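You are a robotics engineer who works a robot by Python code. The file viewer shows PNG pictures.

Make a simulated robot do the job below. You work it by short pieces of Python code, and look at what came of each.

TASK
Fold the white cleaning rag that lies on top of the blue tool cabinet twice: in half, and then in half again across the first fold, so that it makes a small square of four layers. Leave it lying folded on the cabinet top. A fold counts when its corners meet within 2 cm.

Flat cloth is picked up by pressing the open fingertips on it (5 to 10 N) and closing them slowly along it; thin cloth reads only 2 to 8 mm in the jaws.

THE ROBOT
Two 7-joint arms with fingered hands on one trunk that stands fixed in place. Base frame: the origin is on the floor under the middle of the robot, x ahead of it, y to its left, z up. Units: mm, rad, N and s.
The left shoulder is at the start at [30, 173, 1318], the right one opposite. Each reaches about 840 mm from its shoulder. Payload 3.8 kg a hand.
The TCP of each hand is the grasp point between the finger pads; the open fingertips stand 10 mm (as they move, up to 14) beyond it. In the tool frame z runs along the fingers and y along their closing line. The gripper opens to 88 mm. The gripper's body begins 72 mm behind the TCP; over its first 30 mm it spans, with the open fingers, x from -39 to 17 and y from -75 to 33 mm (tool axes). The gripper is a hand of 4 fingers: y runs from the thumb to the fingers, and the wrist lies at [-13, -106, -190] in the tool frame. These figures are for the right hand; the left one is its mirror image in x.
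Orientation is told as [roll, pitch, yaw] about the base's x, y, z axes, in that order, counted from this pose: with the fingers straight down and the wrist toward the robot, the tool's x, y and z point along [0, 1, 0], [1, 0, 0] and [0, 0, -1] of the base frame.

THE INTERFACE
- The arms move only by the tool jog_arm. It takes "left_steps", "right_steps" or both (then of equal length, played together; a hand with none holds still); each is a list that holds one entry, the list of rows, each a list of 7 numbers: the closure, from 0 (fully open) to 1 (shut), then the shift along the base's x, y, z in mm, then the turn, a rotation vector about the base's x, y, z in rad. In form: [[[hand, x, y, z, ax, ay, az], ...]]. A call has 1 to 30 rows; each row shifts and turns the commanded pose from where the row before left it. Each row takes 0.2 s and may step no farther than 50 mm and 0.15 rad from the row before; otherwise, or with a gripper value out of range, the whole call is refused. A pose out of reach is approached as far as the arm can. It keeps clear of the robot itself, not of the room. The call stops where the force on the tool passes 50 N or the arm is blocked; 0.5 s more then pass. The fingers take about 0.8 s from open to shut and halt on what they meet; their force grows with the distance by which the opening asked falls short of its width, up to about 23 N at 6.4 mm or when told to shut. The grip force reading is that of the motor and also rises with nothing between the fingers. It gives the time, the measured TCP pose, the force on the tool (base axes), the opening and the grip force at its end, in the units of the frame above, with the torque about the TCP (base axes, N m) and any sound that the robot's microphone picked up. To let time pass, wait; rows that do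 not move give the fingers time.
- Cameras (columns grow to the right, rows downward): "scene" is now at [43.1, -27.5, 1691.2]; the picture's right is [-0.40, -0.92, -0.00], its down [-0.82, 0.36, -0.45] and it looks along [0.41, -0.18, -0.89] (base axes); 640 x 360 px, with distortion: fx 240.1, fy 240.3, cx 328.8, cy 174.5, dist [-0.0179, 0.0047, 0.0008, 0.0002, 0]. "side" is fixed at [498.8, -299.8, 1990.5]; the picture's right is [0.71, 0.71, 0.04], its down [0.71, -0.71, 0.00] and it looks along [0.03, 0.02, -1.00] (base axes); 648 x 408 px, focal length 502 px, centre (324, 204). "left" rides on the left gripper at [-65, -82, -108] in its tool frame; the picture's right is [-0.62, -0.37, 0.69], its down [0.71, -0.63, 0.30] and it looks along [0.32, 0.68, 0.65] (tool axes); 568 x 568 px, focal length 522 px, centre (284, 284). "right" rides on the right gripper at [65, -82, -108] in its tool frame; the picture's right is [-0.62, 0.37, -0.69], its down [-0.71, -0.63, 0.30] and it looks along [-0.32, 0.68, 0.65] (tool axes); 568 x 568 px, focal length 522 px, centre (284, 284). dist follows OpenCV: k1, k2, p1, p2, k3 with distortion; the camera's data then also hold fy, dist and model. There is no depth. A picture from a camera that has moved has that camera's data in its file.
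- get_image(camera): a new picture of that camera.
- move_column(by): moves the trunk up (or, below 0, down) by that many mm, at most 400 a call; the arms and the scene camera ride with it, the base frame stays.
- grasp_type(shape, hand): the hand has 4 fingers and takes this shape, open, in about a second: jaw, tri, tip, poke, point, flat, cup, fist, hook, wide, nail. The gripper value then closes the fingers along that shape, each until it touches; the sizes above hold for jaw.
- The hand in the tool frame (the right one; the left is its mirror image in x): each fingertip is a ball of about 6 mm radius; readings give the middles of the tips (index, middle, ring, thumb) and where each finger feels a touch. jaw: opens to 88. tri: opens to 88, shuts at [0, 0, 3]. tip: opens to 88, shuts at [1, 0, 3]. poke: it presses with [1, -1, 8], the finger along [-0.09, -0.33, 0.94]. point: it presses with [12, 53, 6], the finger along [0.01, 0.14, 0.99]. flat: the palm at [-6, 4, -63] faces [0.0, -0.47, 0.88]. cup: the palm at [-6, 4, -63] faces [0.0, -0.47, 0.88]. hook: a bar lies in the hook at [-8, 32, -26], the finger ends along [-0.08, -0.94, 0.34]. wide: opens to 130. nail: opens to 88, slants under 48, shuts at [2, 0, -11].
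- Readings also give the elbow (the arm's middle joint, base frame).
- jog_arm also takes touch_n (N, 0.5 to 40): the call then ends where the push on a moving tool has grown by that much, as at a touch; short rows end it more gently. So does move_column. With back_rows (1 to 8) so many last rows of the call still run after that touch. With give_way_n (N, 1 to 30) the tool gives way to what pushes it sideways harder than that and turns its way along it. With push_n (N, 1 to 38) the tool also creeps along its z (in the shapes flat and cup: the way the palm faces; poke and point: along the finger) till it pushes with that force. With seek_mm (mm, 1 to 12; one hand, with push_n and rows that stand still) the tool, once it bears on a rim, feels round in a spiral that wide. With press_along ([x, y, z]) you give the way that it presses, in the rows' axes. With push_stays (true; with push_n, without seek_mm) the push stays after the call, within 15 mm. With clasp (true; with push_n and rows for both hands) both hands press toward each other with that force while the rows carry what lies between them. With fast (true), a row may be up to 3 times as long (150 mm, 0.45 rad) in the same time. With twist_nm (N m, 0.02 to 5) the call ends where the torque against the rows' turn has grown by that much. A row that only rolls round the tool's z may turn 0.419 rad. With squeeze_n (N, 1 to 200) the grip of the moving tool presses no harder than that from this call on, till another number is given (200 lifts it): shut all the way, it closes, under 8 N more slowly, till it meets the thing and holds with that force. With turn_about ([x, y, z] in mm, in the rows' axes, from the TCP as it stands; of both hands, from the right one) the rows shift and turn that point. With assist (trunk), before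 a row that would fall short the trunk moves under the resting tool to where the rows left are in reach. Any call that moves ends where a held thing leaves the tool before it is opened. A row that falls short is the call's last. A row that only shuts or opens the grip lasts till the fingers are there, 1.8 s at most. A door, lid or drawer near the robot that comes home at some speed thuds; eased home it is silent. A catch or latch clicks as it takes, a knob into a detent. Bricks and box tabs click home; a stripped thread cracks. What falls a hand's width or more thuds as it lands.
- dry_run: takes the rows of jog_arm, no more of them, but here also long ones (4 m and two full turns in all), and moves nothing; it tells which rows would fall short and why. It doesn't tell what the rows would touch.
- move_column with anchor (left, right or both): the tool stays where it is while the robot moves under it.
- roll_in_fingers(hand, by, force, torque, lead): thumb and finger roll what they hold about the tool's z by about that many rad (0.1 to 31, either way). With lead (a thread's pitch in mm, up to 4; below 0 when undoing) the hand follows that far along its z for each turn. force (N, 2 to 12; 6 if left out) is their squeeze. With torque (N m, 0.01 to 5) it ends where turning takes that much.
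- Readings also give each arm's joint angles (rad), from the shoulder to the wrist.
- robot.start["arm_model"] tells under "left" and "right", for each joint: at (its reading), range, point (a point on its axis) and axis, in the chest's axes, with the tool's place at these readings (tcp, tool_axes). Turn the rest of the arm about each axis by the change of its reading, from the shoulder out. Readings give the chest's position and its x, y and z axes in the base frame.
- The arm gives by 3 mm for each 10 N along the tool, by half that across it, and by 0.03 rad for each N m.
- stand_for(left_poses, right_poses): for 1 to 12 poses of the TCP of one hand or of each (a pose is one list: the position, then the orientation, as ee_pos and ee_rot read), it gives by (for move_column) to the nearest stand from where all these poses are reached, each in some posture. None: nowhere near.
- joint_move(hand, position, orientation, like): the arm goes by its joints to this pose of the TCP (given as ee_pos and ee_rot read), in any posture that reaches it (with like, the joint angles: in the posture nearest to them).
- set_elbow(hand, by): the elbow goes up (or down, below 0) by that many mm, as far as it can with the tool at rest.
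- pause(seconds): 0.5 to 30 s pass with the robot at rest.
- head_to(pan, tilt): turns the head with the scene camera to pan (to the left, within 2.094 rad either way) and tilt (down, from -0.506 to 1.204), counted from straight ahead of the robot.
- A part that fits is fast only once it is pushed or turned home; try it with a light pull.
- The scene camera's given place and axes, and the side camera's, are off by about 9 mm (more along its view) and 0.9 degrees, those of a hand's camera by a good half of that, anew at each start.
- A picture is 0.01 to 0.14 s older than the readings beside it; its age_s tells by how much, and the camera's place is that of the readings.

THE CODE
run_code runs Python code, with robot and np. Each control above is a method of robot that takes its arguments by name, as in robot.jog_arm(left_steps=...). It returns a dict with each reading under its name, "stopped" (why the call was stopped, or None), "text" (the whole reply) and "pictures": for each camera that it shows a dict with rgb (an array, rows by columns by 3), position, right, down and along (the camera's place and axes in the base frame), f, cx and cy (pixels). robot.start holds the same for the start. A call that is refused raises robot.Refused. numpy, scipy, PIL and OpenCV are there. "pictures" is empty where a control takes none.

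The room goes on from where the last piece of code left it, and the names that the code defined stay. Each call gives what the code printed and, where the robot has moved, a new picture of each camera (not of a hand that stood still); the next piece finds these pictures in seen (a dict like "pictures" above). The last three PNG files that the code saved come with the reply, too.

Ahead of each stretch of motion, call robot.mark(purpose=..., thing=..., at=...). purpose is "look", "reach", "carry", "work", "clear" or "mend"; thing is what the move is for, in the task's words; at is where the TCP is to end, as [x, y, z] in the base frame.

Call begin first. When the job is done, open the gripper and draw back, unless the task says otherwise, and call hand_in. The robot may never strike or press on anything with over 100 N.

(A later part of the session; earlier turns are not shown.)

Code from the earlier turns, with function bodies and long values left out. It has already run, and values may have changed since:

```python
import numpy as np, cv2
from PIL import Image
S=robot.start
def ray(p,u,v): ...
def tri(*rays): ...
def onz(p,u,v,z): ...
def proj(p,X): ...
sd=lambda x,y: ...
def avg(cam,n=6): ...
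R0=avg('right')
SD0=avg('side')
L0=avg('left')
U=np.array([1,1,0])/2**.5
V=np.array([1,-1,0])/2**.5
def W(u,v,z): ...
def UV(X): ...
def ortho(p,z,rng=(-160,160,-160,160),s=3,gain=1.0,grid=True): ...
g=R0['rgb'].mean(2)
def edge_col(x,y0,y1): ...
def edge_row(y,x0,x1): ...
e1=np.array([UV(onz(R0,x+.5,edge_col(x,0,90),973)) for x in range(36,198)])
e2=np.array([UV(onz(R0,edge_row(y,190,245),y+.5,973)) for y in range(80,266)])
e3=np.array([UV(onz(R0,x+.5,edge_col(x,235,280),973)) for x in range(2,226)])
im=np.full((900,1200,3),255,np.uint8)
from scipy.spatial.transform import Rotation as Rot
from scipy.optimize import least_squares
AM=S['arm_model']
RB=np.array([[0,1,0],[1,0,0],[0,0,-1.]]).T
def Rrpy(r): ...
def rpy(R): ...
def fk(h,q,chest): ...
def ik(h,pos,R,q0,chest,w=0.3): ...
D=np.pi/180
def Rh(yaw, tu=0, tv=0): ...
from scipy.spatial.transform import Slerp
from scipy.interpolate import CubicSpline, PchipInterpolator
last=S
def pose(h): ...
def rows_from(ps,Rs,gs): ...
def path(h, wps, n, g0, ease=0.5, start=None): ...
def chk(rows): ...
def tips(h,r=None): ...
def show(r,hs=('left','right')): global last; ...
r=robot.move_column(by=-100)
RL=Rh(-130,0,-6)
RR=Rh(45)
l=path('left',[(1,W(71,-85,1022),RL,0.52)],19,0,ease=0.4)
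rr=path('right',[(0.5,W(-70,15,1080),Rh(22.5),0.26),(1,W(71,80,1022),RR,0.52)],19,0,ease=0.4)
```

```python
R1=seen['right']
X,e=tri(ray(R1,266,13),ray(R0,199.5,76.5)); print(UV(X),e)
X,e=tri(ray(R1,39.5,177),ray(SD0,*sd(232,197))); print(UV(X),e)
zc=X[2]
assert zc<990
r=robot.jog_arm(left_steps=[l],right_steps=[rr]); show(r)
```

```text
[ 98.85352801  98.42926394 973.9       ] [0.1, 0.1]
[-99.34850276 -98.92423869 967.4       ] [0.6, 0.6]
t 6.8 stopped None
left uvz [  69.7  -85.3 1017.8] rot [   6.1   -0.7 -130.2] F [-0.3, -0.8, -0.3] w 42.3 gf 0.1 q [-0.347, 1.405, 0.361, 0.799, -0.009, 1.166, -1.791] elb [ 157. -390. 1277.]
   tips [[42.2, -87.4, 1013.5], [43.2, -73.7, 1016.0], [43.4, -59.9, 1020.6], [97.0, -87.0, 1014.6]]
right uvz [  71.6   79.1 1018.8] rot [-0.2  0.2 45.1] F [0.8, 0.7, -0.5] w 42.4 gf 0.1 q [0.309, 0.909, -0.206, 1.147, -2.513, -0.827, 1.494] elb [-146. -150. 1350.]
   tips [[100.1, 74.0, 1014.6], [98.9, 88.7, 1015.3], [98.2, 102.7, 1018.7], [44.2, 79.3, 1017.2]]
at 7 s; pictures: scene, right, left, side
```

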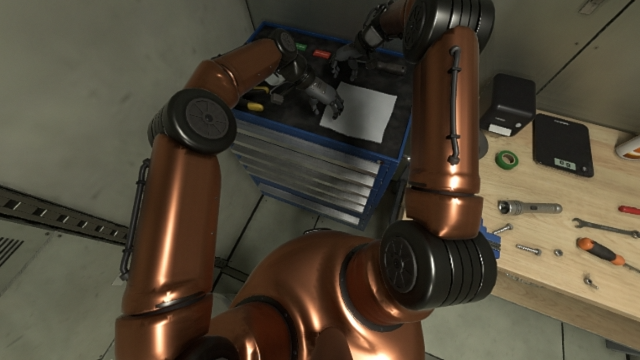

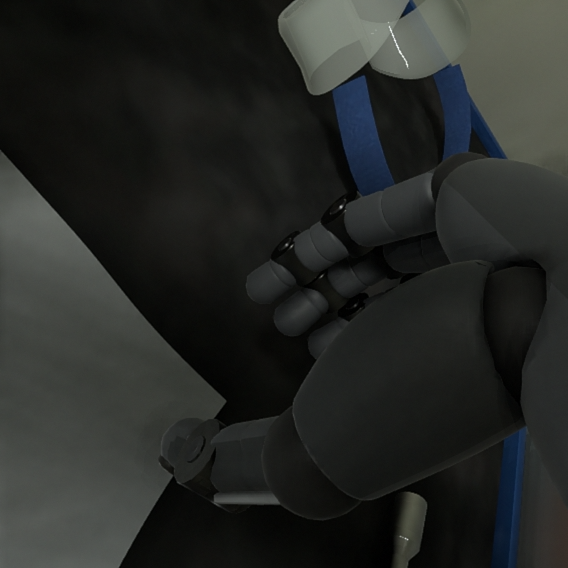

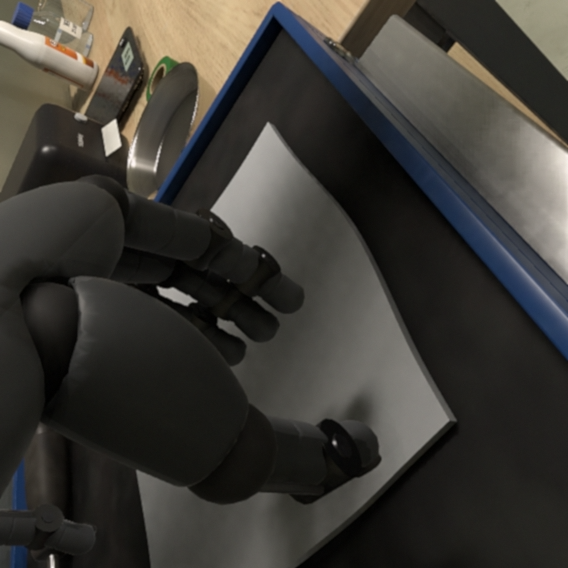

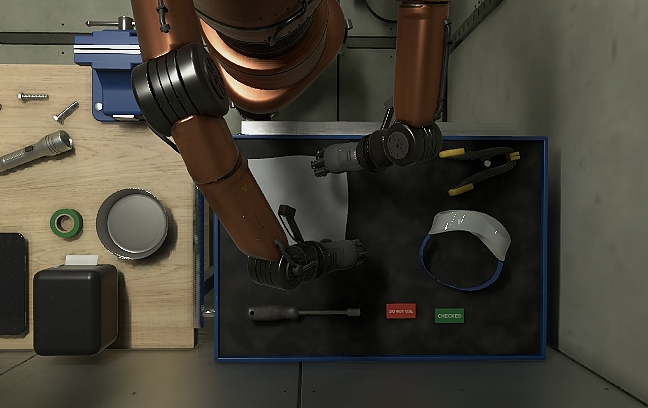

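```python
R2=avg('right',4); L2=avg('left',4)
print(last['text'])
X,e=tri(ray(R1,266,13),ray(R0,199.5,76.5),ray(R2,226.5,402)); print('C',UV(X),e)
X,e=tri(ray(R1,39.5,177),ray(L2,269,123)); print('A',UV(X),e)
for z in (968,972,976):
    print(z,'B',UV(onz(L2,451,420,z)),'A',UV(onz(L2,269,123,z)),'C',UV(onz(R2,226.5,402,z)))
def ann(p,h,r=None,gain=1.8,s=2):
    im=np.clip(np.asarray(p['rgb'],float)*gain,0,255).astype(np.uint8)
    im=cv2.resize(im,None,fx=s,fy=s,interpolation=cv2.INTER_CUBIC)
    if h:
      for t in tips(h,r):
        c=proj(p,t)*s; rad=6*p['f']/((t-p['position'])@p['along'])*s
        cv2.circle(im,(int(c[0]),int(c[1])),int(rad),(255,0,0),1)
    return im
Image.fromarray(ann(R2,'right')).save('a.png');Image.fromarray(ann(L2,'left')).save('b.png')
```

```text
time: 6.8
left_ee_pos: [486.0, -210.4, 1017.8]
left_ee_rot: [0.106, -0.012, -2.272]
left_ft_force: [-0.3, -0.8, -0.3]
left_wrist_torque: [0.0, -0.01, -0.04]
left_grip_width: 42.3
left_grasp_force: 0.1
left_shape: jaw
left_fingertips: [[-4.9, 27.2, 4.1], [9.0, 27.4, 3.1], [23.2, 28.4, 0.0], [0.3, -27.4, 2.9]]
left_joint angles: [-0.347, 1.405, 0.361, 0.799, -0.009, 1.166, -1.791]
left_elbow: [332.0, 66.5, 1276.6]
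right_ee_pos: [603.6, -325.3, 1018.8]
right_ee_rot: [-0.003, 0.004, 0.788]
right_ft_force: [0.8, 0.7, -0.5]
right_wrist_torque: [0.03, -0.01, 0.03]
right_grip_width: 42.4
right_grasp_force: 0.1
right_shape: jaw
right_fingertips: [[5.1, 28.5, 4.1], [-9.6, 27.3, 3.4], [-23.6, 26.5, 0.1], [-0.1, -27.4, 1.7]]
right_joint angles: [0.309, 0.909, -0.206, 1.147, -2.513, -0.827, 1.494]
right_elbow: [287.8, -317.4, 1349.6]
left joints allow a turn about the tool's z of: [0.175, -2.094]
right joints allow a turn about the tool's z of: [1.571, -0.524]
trunk travel left (down, up): [-225.0, 365.0]
chest position: [0.2, 0.1, 1222.5]
chest axes: [[1.0, 0.0, -0.0004], [0.0, 1.0, 0.0002], [0.0004, -0.0002, 1.0]]
head pan, tilt: [-0.408, 1.107]
C [ 79.47880221  84.9942351  987.8       ] [2.9, 3.8, 5.3]
A [-102.24764056  -98.5706853   972.8       ] [1.9, 1.9]
968 B [ 84.66522232 -94.92145174 968.        ] A [-111.66417274  -94.1258264   968.        ] C [ 87.22407069  98.28278993 968.        ]
972 B [ 86.31760016 -96.8629318  972.        ] A [-104.83159978  -96.08829921  972.        ] C [ 84.73758719  96.19002294 972.        ]
976 B [ 87.969978   -98.80441186 976.        ] A [-97.99902682 -98.05077202 976.        ] C [ 82.25110369  94.09725595 976.        ]
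at 7 s; pictures: a.png, b.png
```

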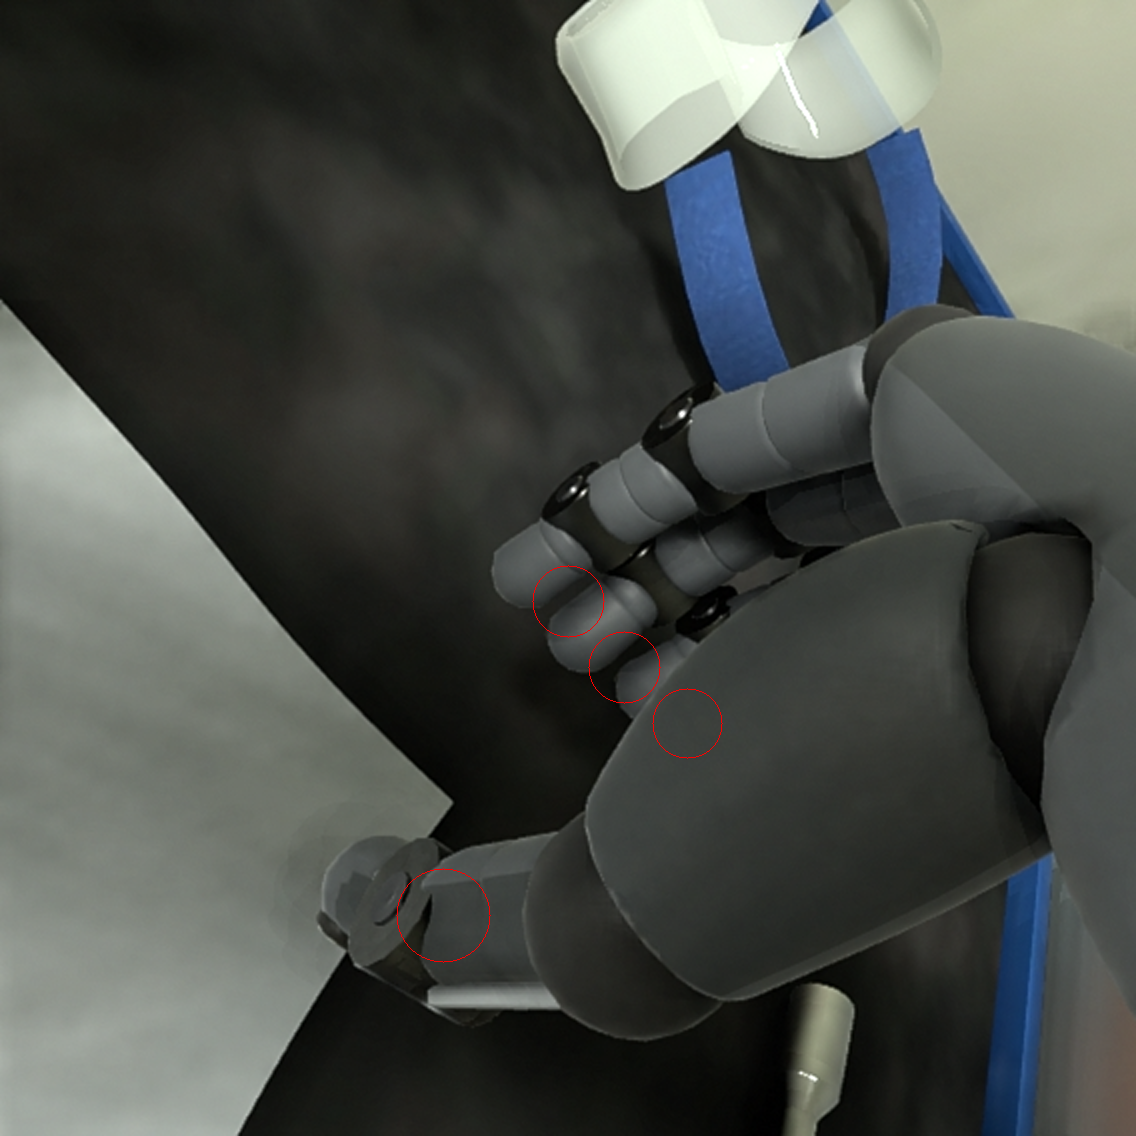

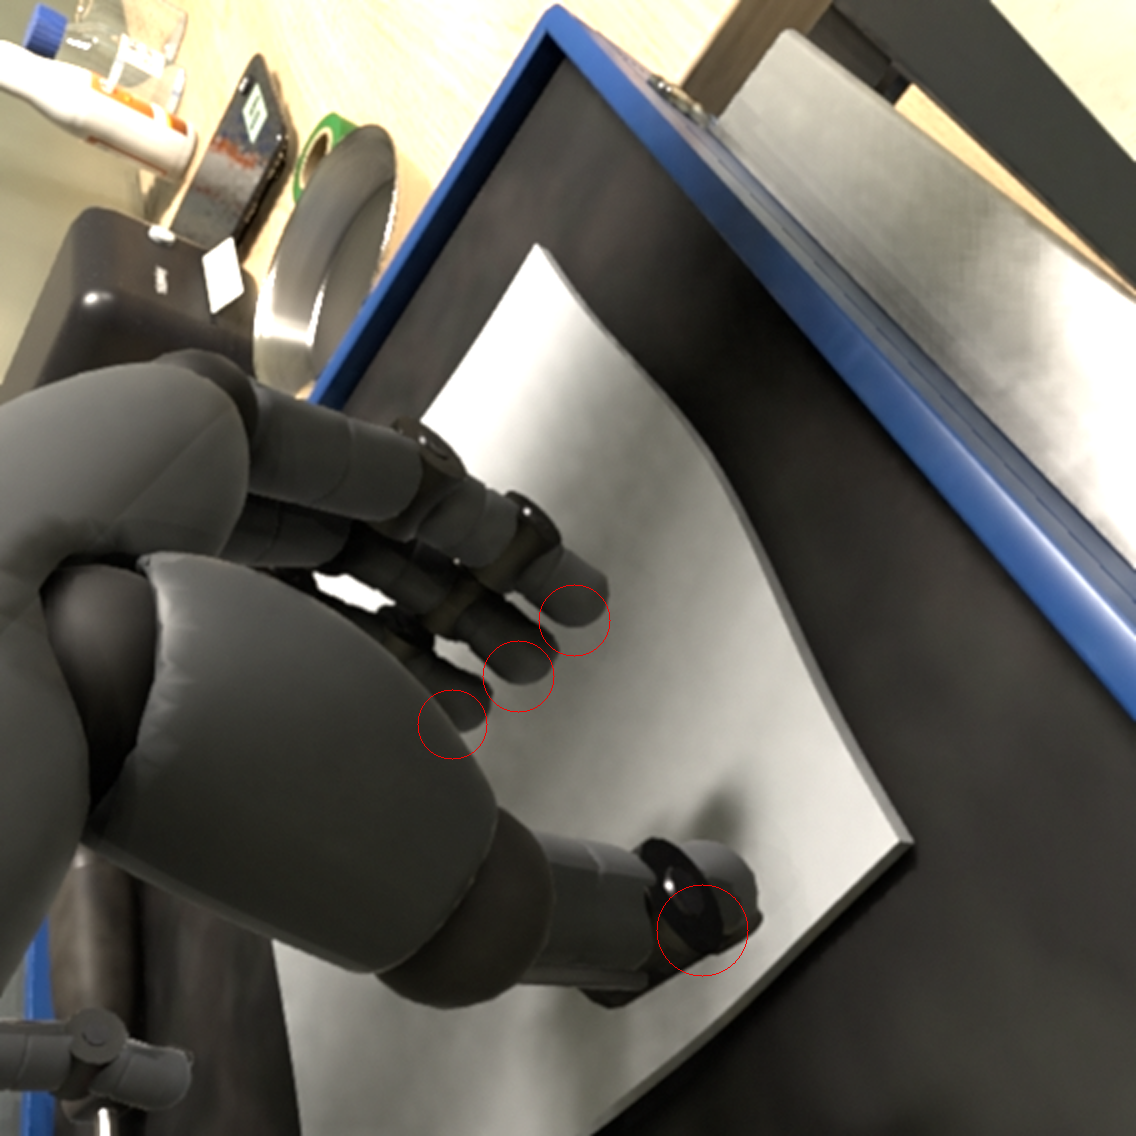

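```python
def crop(p,c,half=30,s=8,gain=1.8):
    x0,y0=int(c[0])-half,int(c[1])-half
    M=np.array([[s,0,-x0*s+(s-1)/2],[0,s,-y0*s+(s-1)/2]],float)
    im=cv2.warpAffine(np.asarray(p['rgb'],np.float32),M,(2*half*s,2*half*s),flags=cv2.INTER_CUBIC)
    im=np.clip(im*gain,0,255).astype(np.uint8)
    cv2.drawMarker(im,(int((c[0]-x0)*s),int((c[1]-y0)*s)),(255,0,0),cv2.MARKER_CROSS,14,1)
    return im
st1=None
obs=[('right',R0,'C',(199.3,76.3)),('right',R0,'D',(230.3,267.8)),('right',R1,'C',(266,13)),('right',R1,'A',(39.5,177)),('right',R2,'C',(226.5,401)),
     ('left',L2,'A',(269,122.5)),('left',L2,'B',(451,420)),
     ('side',SD0,'A',sd(232,197)),('side',SD0,'B',sd(622,197)),('side',SD0,'C',sd(620,587)),('side',SD0,'D',sd(232,588)),
     ('right',R0,'T',(275.5,50.5)),('side',SD0,'T',sd(785,833)),('left',L2,'K',(279,3)),('side',SD0,'K',sd(98,98))]
t=[crop(o[1],o[3],15,8,1.5) for o in obs]
Image.fromarray(np.vstack([np.hstack(t[i:i+5]) for i in (0,5,10)])).save('a.png')
ft=[(R2,(264,285)),(R2,(292.5,318)),(R2,(184,441)),(L2,(286.5,296)),(L2,(262,324)),(L2,(356,443)),(R0,(292.5,243.5)),(R0,(316,273.5)),(L0,(262,254))]
t=[crop(p,c,40,5,2.5) for p,c in ft]
Image.fromarray(np.vstack([np.hstack(t[i:i+3]) for i in (0,3,6)])).save('b.png')
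```

```text
at 7 s; pictures: a.png, b.png
```

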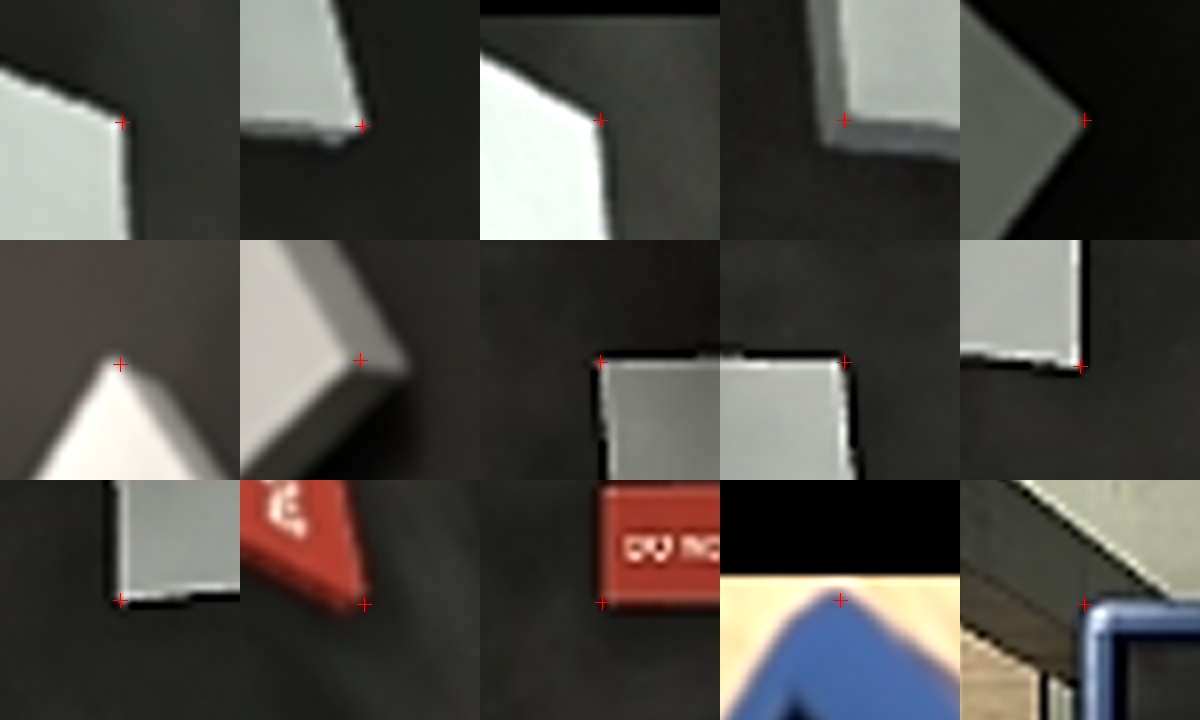

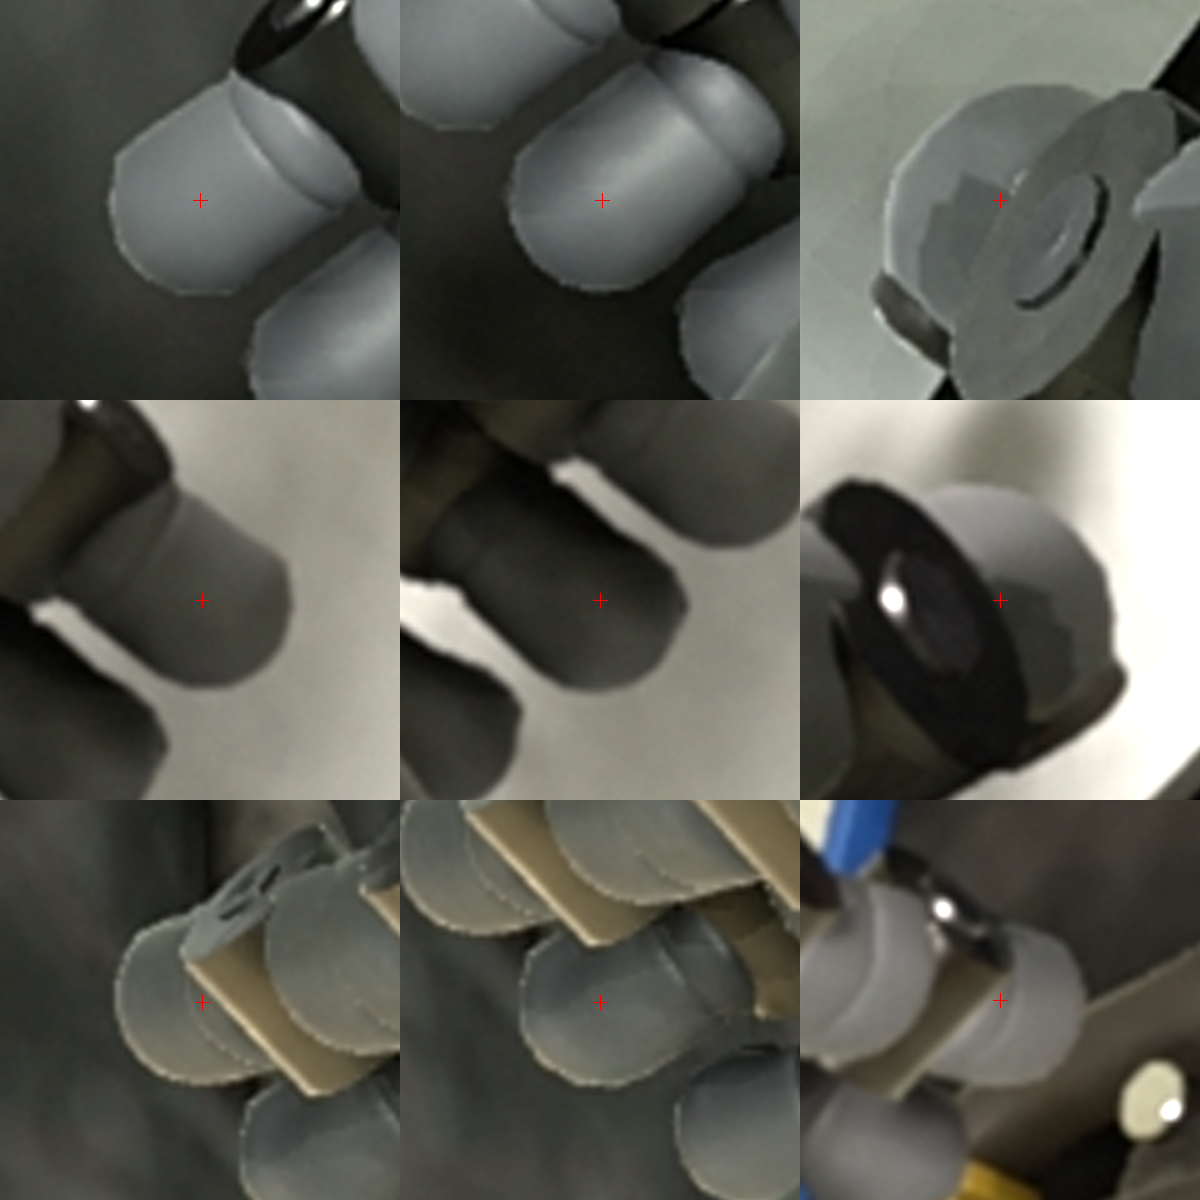

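```python
ST2=last
obs=[('right',R0,'C',(199.3,76.1)),('right',R0,'D',(230.6,267.8)),('right',R1,'C',(265.8,13)),('right',R1,'A',(39.8,176.8)),('right',R2,'C',(226.5,401)),
     ('left',L2,'A',(268,121.8)),('left',L2,'B',(450.5,420.3)),
     ('side',SD0,'A',(247.7,159.1)),('side',SD0,'B',(345.4,159.1)),('side',SD0,'C',(345,257.1)),('side',SD0,'D',(248,257.1)),
     ('right',R0,'T',(275.6,49)),('side',SD0,'T',(386.3,318.3))]
fobs=[('right',R2,tips('right',ST2)[0],(264,285.5)),('right',R2,tips('right',ST2)[1],(292,318)),('right',R2,tips('right',ST2)[3],(184,441)),
      ('left',L2,tips('left',ST2)[0],(286.5,296)),('left',L2,tips('left',ST2)[1],(261.5,324.5)),('left',L2,tips('left',ST2)[3],(355.5,443)),
      ('right',R0,tips('right',S)[0],(292,243.3)),('right',R0,tips('right',S)[1],(316.3,274)),('left',L0,tips('left',S)[0],(262,254.5))]
def corr(p,c):
    B=np.array([p['right'],p['down'],p['along']],float).T
    q=dict(p); q['position']=np.array(p['position'])+B@c[:3]; B2=B@Rot.from_rotvec(c[3:6]).as_matrix()
    q['right'],q['down'],q['along']=B2.T; return q
cams=['right','left','side']
def unpack(x):
    c={k:x[6*i:6*i+6] for i,k in enumerate(cams)}; z=x[18]
    P_={k:W(x[19+2*i],x[20+2*i],z) for i,k in enumerate('ABCD')}; P_['T']=W(*x[27:30]); return c,P_
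def res(x):
    c,P_=unpack(x); o=[]
    for cam,p,k,px in obs: o+=list((proj(corr(p,c[cam]),P_[k])-px)/(0.5 if cam=='side' else 1.5))
    for cam,p,X,px in fobs: o+=list((proj(corr(p,c[cam]),X)-px)/2)
    for k in cams: o+=list(c[k][:3]/(8 if k=='side' else 5))+list(c[k][3:]/(0.012 if k=='side' else .007))
    return np.array(o)
x0=np.r_[np.zeros(18),973,-100,-100,100,-100,100,100,-100,100,180,220,975]
s=least_squares(res,x0,x_scale='jac'); CAL,P_=unpack(s.x)
print(CAL); print({k:UV(v).round(1) for k,v in P_.items()}); print(s.fun.round(1))
print(np.sqrt(np.diag(np.linalg.inv(s.jac.T@s.jac)))[18:].round(1))
```

```text
{'right': array([ 6.96941552e+00,  5.05851164e+00,  9.45919911e+00, -8.74123069e-03,
       -4.26123932e-03, -6.33471656e-03]), 'left': array([-5.83457392e-01,  4.30680208e+00, -1.41201709e+00, -3.04312626e-03,
       -6.41373082e-04,  1.29510943e-03]), 'side': array([-2.3009256 ,  2.75949279,  1.79947443, -0.00549552, -0.00673813,
       -0.00886201])}
{'A': array([-109.2,  -89.9,  968.2]), 'B': array([ 88.7, -91.6, 968.2]), 'C': array([ 89.5, 107.8, 968.2]), 'D': array([-107.2,  108.8,  968.2]), 'T': array([175.8, 232.3, 968.7])}
[ 0.4  0.3 -0.3 -0.   0.5  0.1 -0.6  0.1 -0.1 -0.4 -0.7  0.5  0.1 -0.1
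  0.  -0.1 -0.   0.3 -0.2  0.  -0.1  0.2  0.5  0.5  0.3 -0.3 -0.1 -2.4
  0.7 -1.   2.4  1.5  1.5 -0.4 -0.  -0.6 -1.1  0.8 -1.5  0.9 -2.2  0.7
  0.3 -0.3  1.4  1.   1.9 -1.2 -0.6 -0.9 -0.1  0.9 -0.3 -0.4 -0.1  0.2
 -0.3  0.3  0.2 -0.5 -0.6 -0.7]
[1.1 0.9 0.9 0.7 0.9 0.9 0.9 1.3 1.7 2.  2.2 3.3]
at 7 s; pictures: none, as the robot has not moved
```

```python
def C(p,cam): return corr(p,CAL[cam])
RL=Rh(-131,1,-5); RR=Rh(45,-1.5,0)
robot.mark(purpose='reach',thing='white cleaning rag',at=[float(x) for x in W(63.5,-74,978)])
l=path('left',[(1,W(63.5,-74,982),RL,0.477)],4,0.477)
rr=path('right',[(1,W(62.3,90,982),RR,0.477)],4,0.477)
r=robot.jog_arm(left_steps=[l],right_steps=[rr]); show(r)
def look(n=3,cs=('left','right')):
    return {c:C(avg(c,n),c) for c in cs}
def mk(p,h,pts=(),gain=1.8,s=1.5):
    im=ann(p,h,None,gain,s)
    for X in pts:
        c=proj(p,X)*s; cv2.drawMarker(im,(int(c[0]),int(c[1])),(0,255,0),cv2.MARKER_CROSS,10,1)
    return im
K=look()
def under(h): return [np.r_[t[:2],968] for t in tips(h)]+[P_[k] for k in 'ABCD']
Image.fromarray(np.hstack([mk(K['left'],'left',under('left')),mk(K['right'],'right',under('right'))])).save('a.png')
```

```text
t 8.1 stopped None
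left uvz [ 62.  -74.2 980.2] rot [   4.8   -1.2 -131.2] F [0.1, 0.2, 0.3] w 45.6 gf 0.2 q [-0.382, 1.578, 0.36, 0.559, -0.014, 1.262, -1.817] elb [ 130. -376. 1231.]
   tips [[32.3, -77.4, 976.5], [33.0, -62.7, 978.1], [34.7, -50.2, 982.6], [91.1, -76.0, 977.3]]
right uvz [ 61.7  90.1 979.6] rot [ 0.4 -1.7 45.1] F [0.1, 0.3, 0.0] w 44.8 gf 0.0 q [0.386, 0.998, -0.178, 1.075, -2.463, -0.831, 1.408] elb [-150. -132. 1315.]
   tips [[90.3, 84.9, 976.4], [90.2, 98.7, 977.3], [91.3, 112.6, 980.1], [32.4, 90.1, 976.6]]
at 8 s; pictures: scene, right, left, side, a.png
```

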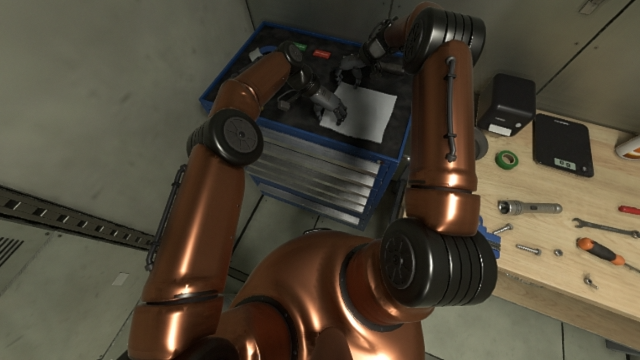

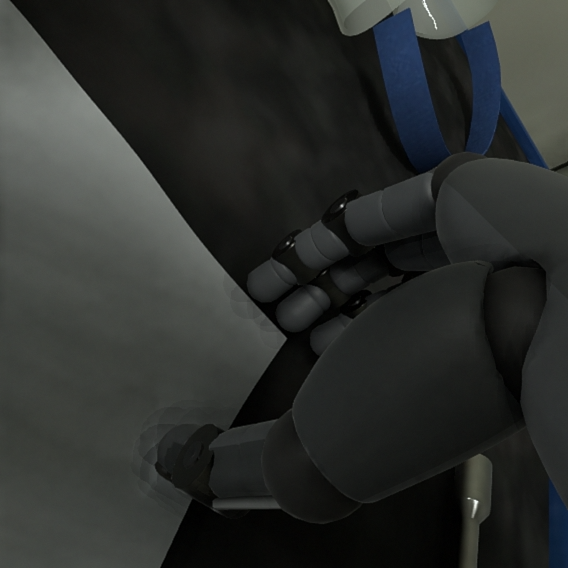

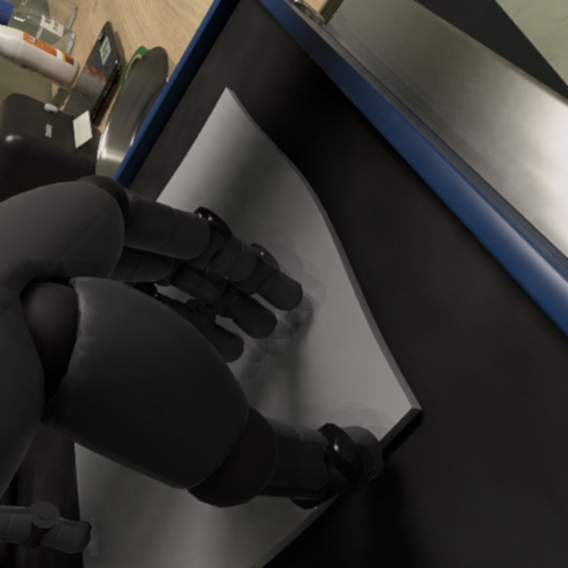

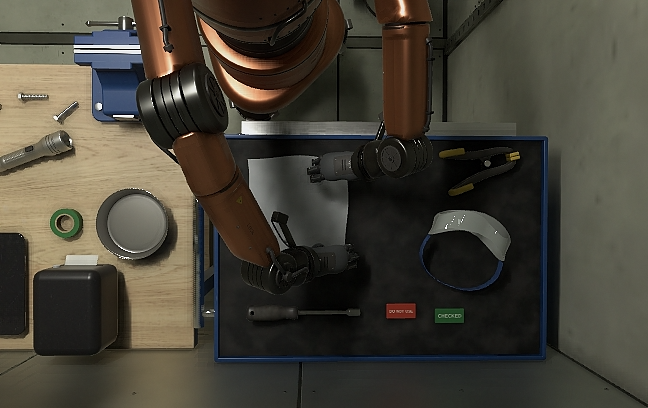

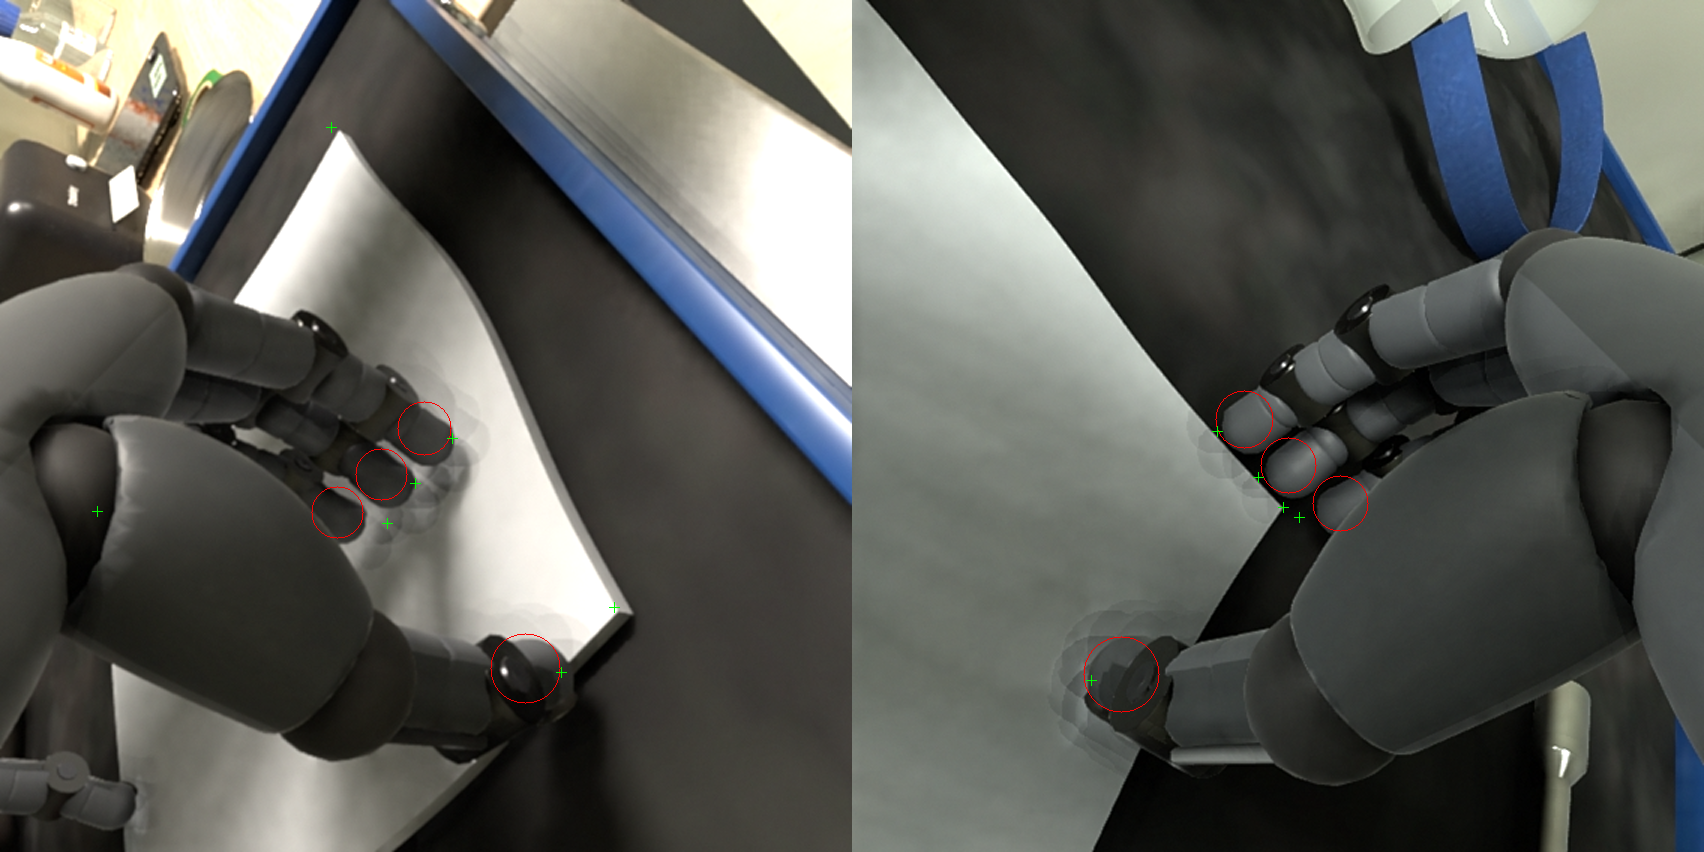

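```python
robot.mark(purpose='work',thing='white cleaning rag',at=[float(x) for x in W(43,-74,976)])
def row(g,du=0,dv=0,dz=0,rv=(0,0,0)):
    d=du*U+dv*V; return [float(g),float(d[0]),float(d[1]),float(dz)]+[float(x) for x in rv]
l=[row(.477,1.5)]+[row(.477)]*3
rr=[row(.477,1.5)]+[row(.477)]*3
r=robot.jog_arm(left_steps=[l],right_steps=[rr],push_n=7,press_along=[0,0,-1]); show(r); print(r['text'])
K=look()
Image.fromarray(np.hstack([mk(K['left'],'left'),mk(K['right'],'right')])).save('a.png')
```

```text
t 9.4 stopped None
left uvz [ 64.2 -74.7 975.5] rot [   5.    -1.4 -131.1] F [0.6, -0.6, 6.9] w 45.4 gf 0.1 q [-0.377, 1.595, 0.361, 0.538, -0.012, 1.265, -1.829] elb [ 130. -375. 1227.]
   tips [[35.8, -78.5, 972.7], [35.2, -63.2, 973.6], [36.9, -50.6, 978.1], [93.3, -76.6, 972.5]]
right uvz [ 62.7  91.3 975.9] rot [ 0.2 -1.4 45. ] F [-1.5, -0.4, 7.7] w 47.3 gf 0.1 q [0.382, 1.012, -0.182, 1.065, -2.461, -0.827, 1.412] elb [-148. -132. 1312.]
   tips [[91.3, 86.2, 972.5], [91.2, 100.0, 973.5], [92.3, 113.9, 976.3], [33.5, 91.7, 972.8]]
time: 9.4
left_ee_pos: [489.6, -221.8, 975.5]
left_ee_rot: [0.088, -0.025, -2.288]
left_ft_force: [0.6, -0.6, 6.9]
left_mean force: [0.14, 0.09, 4.37]
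left_wrist_torque: [-0.07, 0.11, -0.01]
left_grip_width: 45.4
left_grasp_force: 0.1
left_shape: jaw
left_fingertips: [[-6.0, 28.0, 3.0], [9.2, 29.7, 3.5], [22.2, 28.9, 0.1], [-0.1, -29.2, 2.3]]
left_joint angles: [-0.377, 1.595, 0.361, 0.538, -0.012, 1.265, -1.829]
left_elbow: [323.6, 37.4, 1226.6]
right_ee_pos: [605.9, -340.2, 975.9]
right_ee_rot: [0.003, -0.024, 0.785]
right_ft_force: [-1.5, -0.4, 7.7]
right_mean force: [-0.38, -0.3, 4.93]
right_wrist_torque: [-0.2, 0.2, -0.01]
right_grip_width: 47.3
right_grasp_force: 0.1
right_shape: jaw
right_fingertips: [[5.1, 28.5, 4.1], [-8.7, 28.4, 3.1], [-22.6, 29.6, 0.2], [-0.4, -29.3, 2.4]]
right_joint angles: [0.382, 1.012, -0.182, 1.065, -2.461, -0.827, 1.412]
right_elbow: [299.0, -331.6, 1312.5]
left joints allow a turn about the tool's z of: [0.0, -1.92]
right joints allow a turn about the tool's z of: [2.793, -0.349]
trunk travel left (down, up): [-225.0, 365.0]
chest position: [-2.1, 0.4, 1221.2]
chest axes: [[1.0, 0.0, 0.0007], [0.0, 1.0, -0.0004], [-0.0007, 0.0004, 1.0]]
head pan, tilt: [-0.408, 1.107]
at 9 s; pictures: scene, right, left, side, a.png
```

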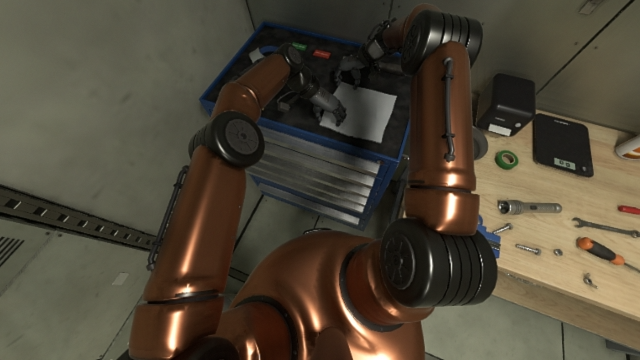

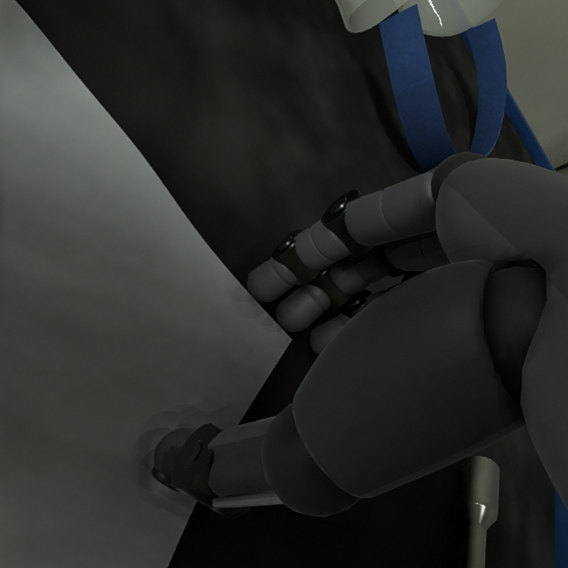

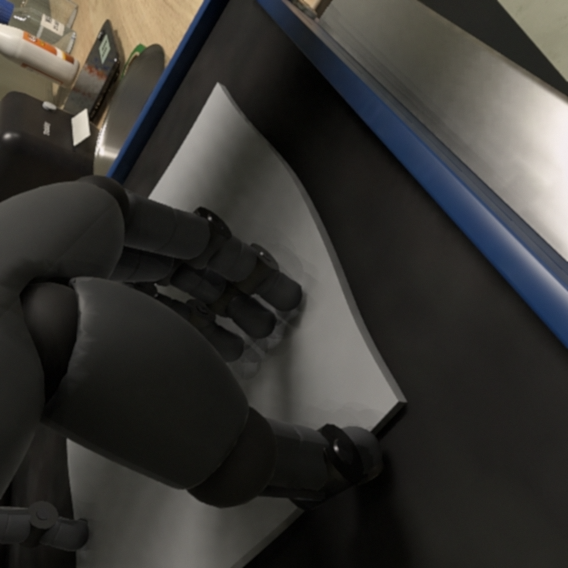

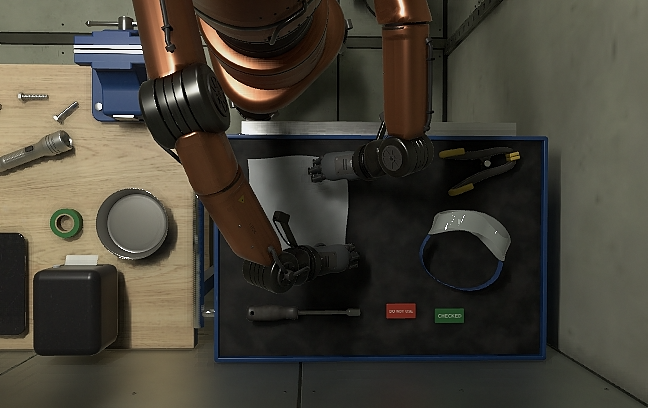

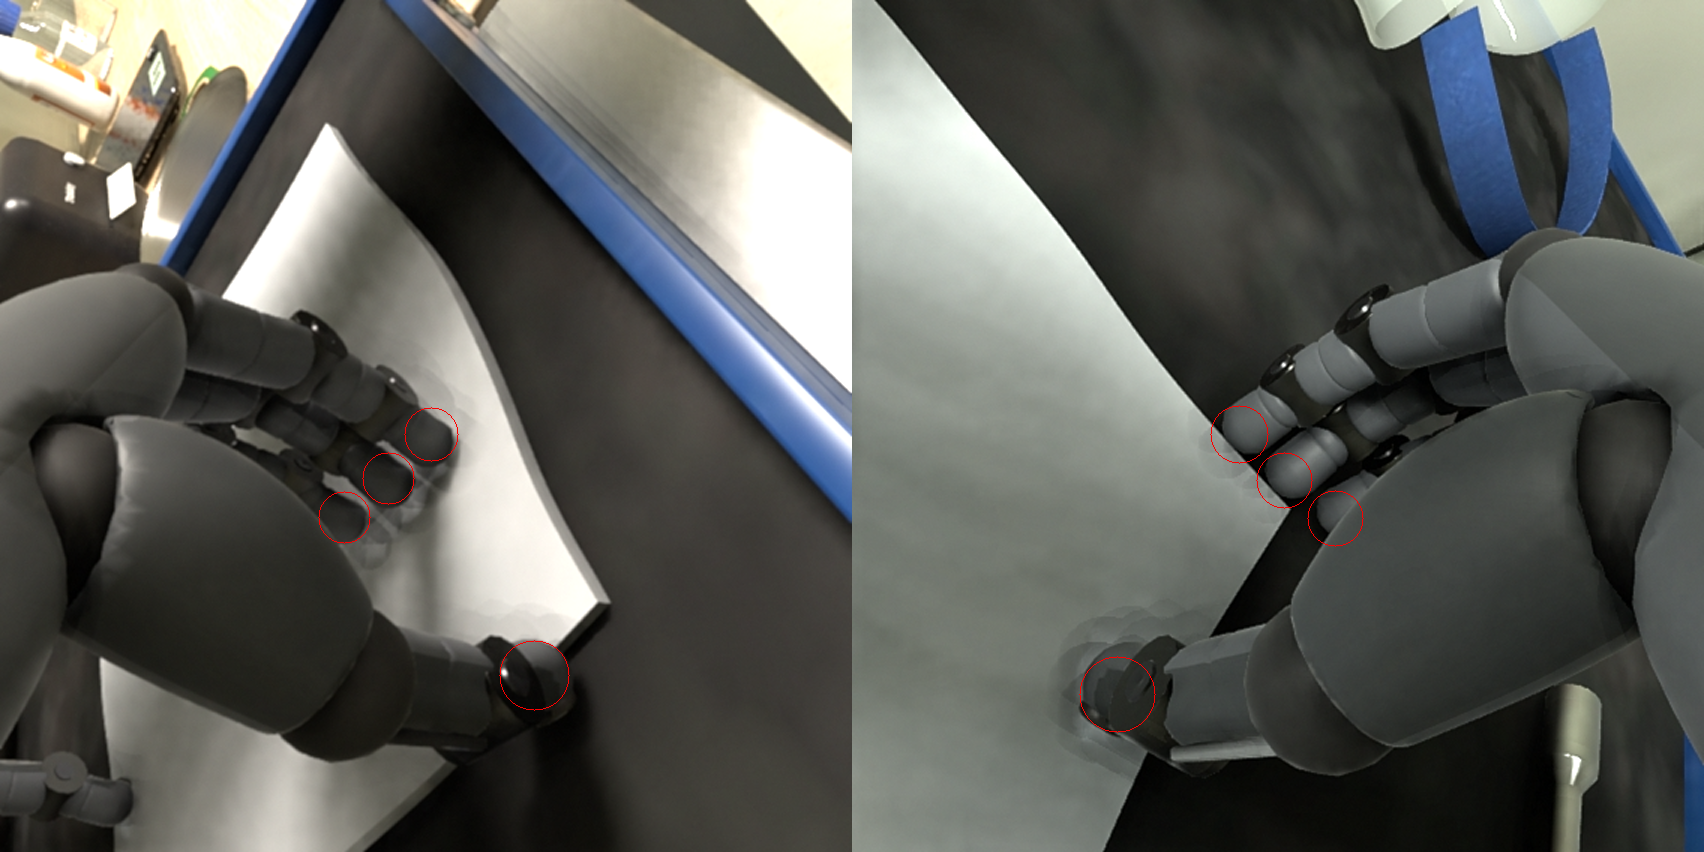

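```python
gs=np.linspace(.477,.753,7)[1:]
l=[row(g,-2.0) for g in gs]
r=robot.jog_arm(left_steps=[l],right_steps=[l],push_n=7,press_along=[0,0,-1]); show(r)
print([x for x in r['text'].split('\n') if 'touch' in x or 'feel' in x])
K=look()
Image.fromarray(np.hstack([mk(K['left'],None),mk(K['right'],None)])).save('a.png')
```

```text
t 11.3 stopped None
left uvz [ 54.4 -74.8 975.4] rot [   5.3   -1.5 -131. ] F [1.9, 1.6, 8.7] w 18.6 gf 0.0 q [-0.384, 1.574, 0.363, 0.595, -0.012, 1.223, -1.815] elb [ 129. -376. 1229.]
   tips [[39.8, -77.7, 972.7], [39.9, -63.2, 973.9], [39.6, -50.7, 978.5], [72.1, -75.7, 972.2]]
right uvz [ 54.2  89.3 975.8] rot [ 0.1 -1.7 45.1] F [2.5, 1.6, 10.8] w 22.0 gf 0.1 q [0.4, 0.995, -0.176, 1.094, -2.45, -0.826, 1.381] elb [-155. -133. 1317.]
   tips [[70.9, 84.9, 973.3], [71.7, 97.9, 972.8], [73.0, 112.1, 976.6], [37.6, 89.5, 972.2]]
[]
at 12 s; pictures: scene, right, left, side, a.png
```

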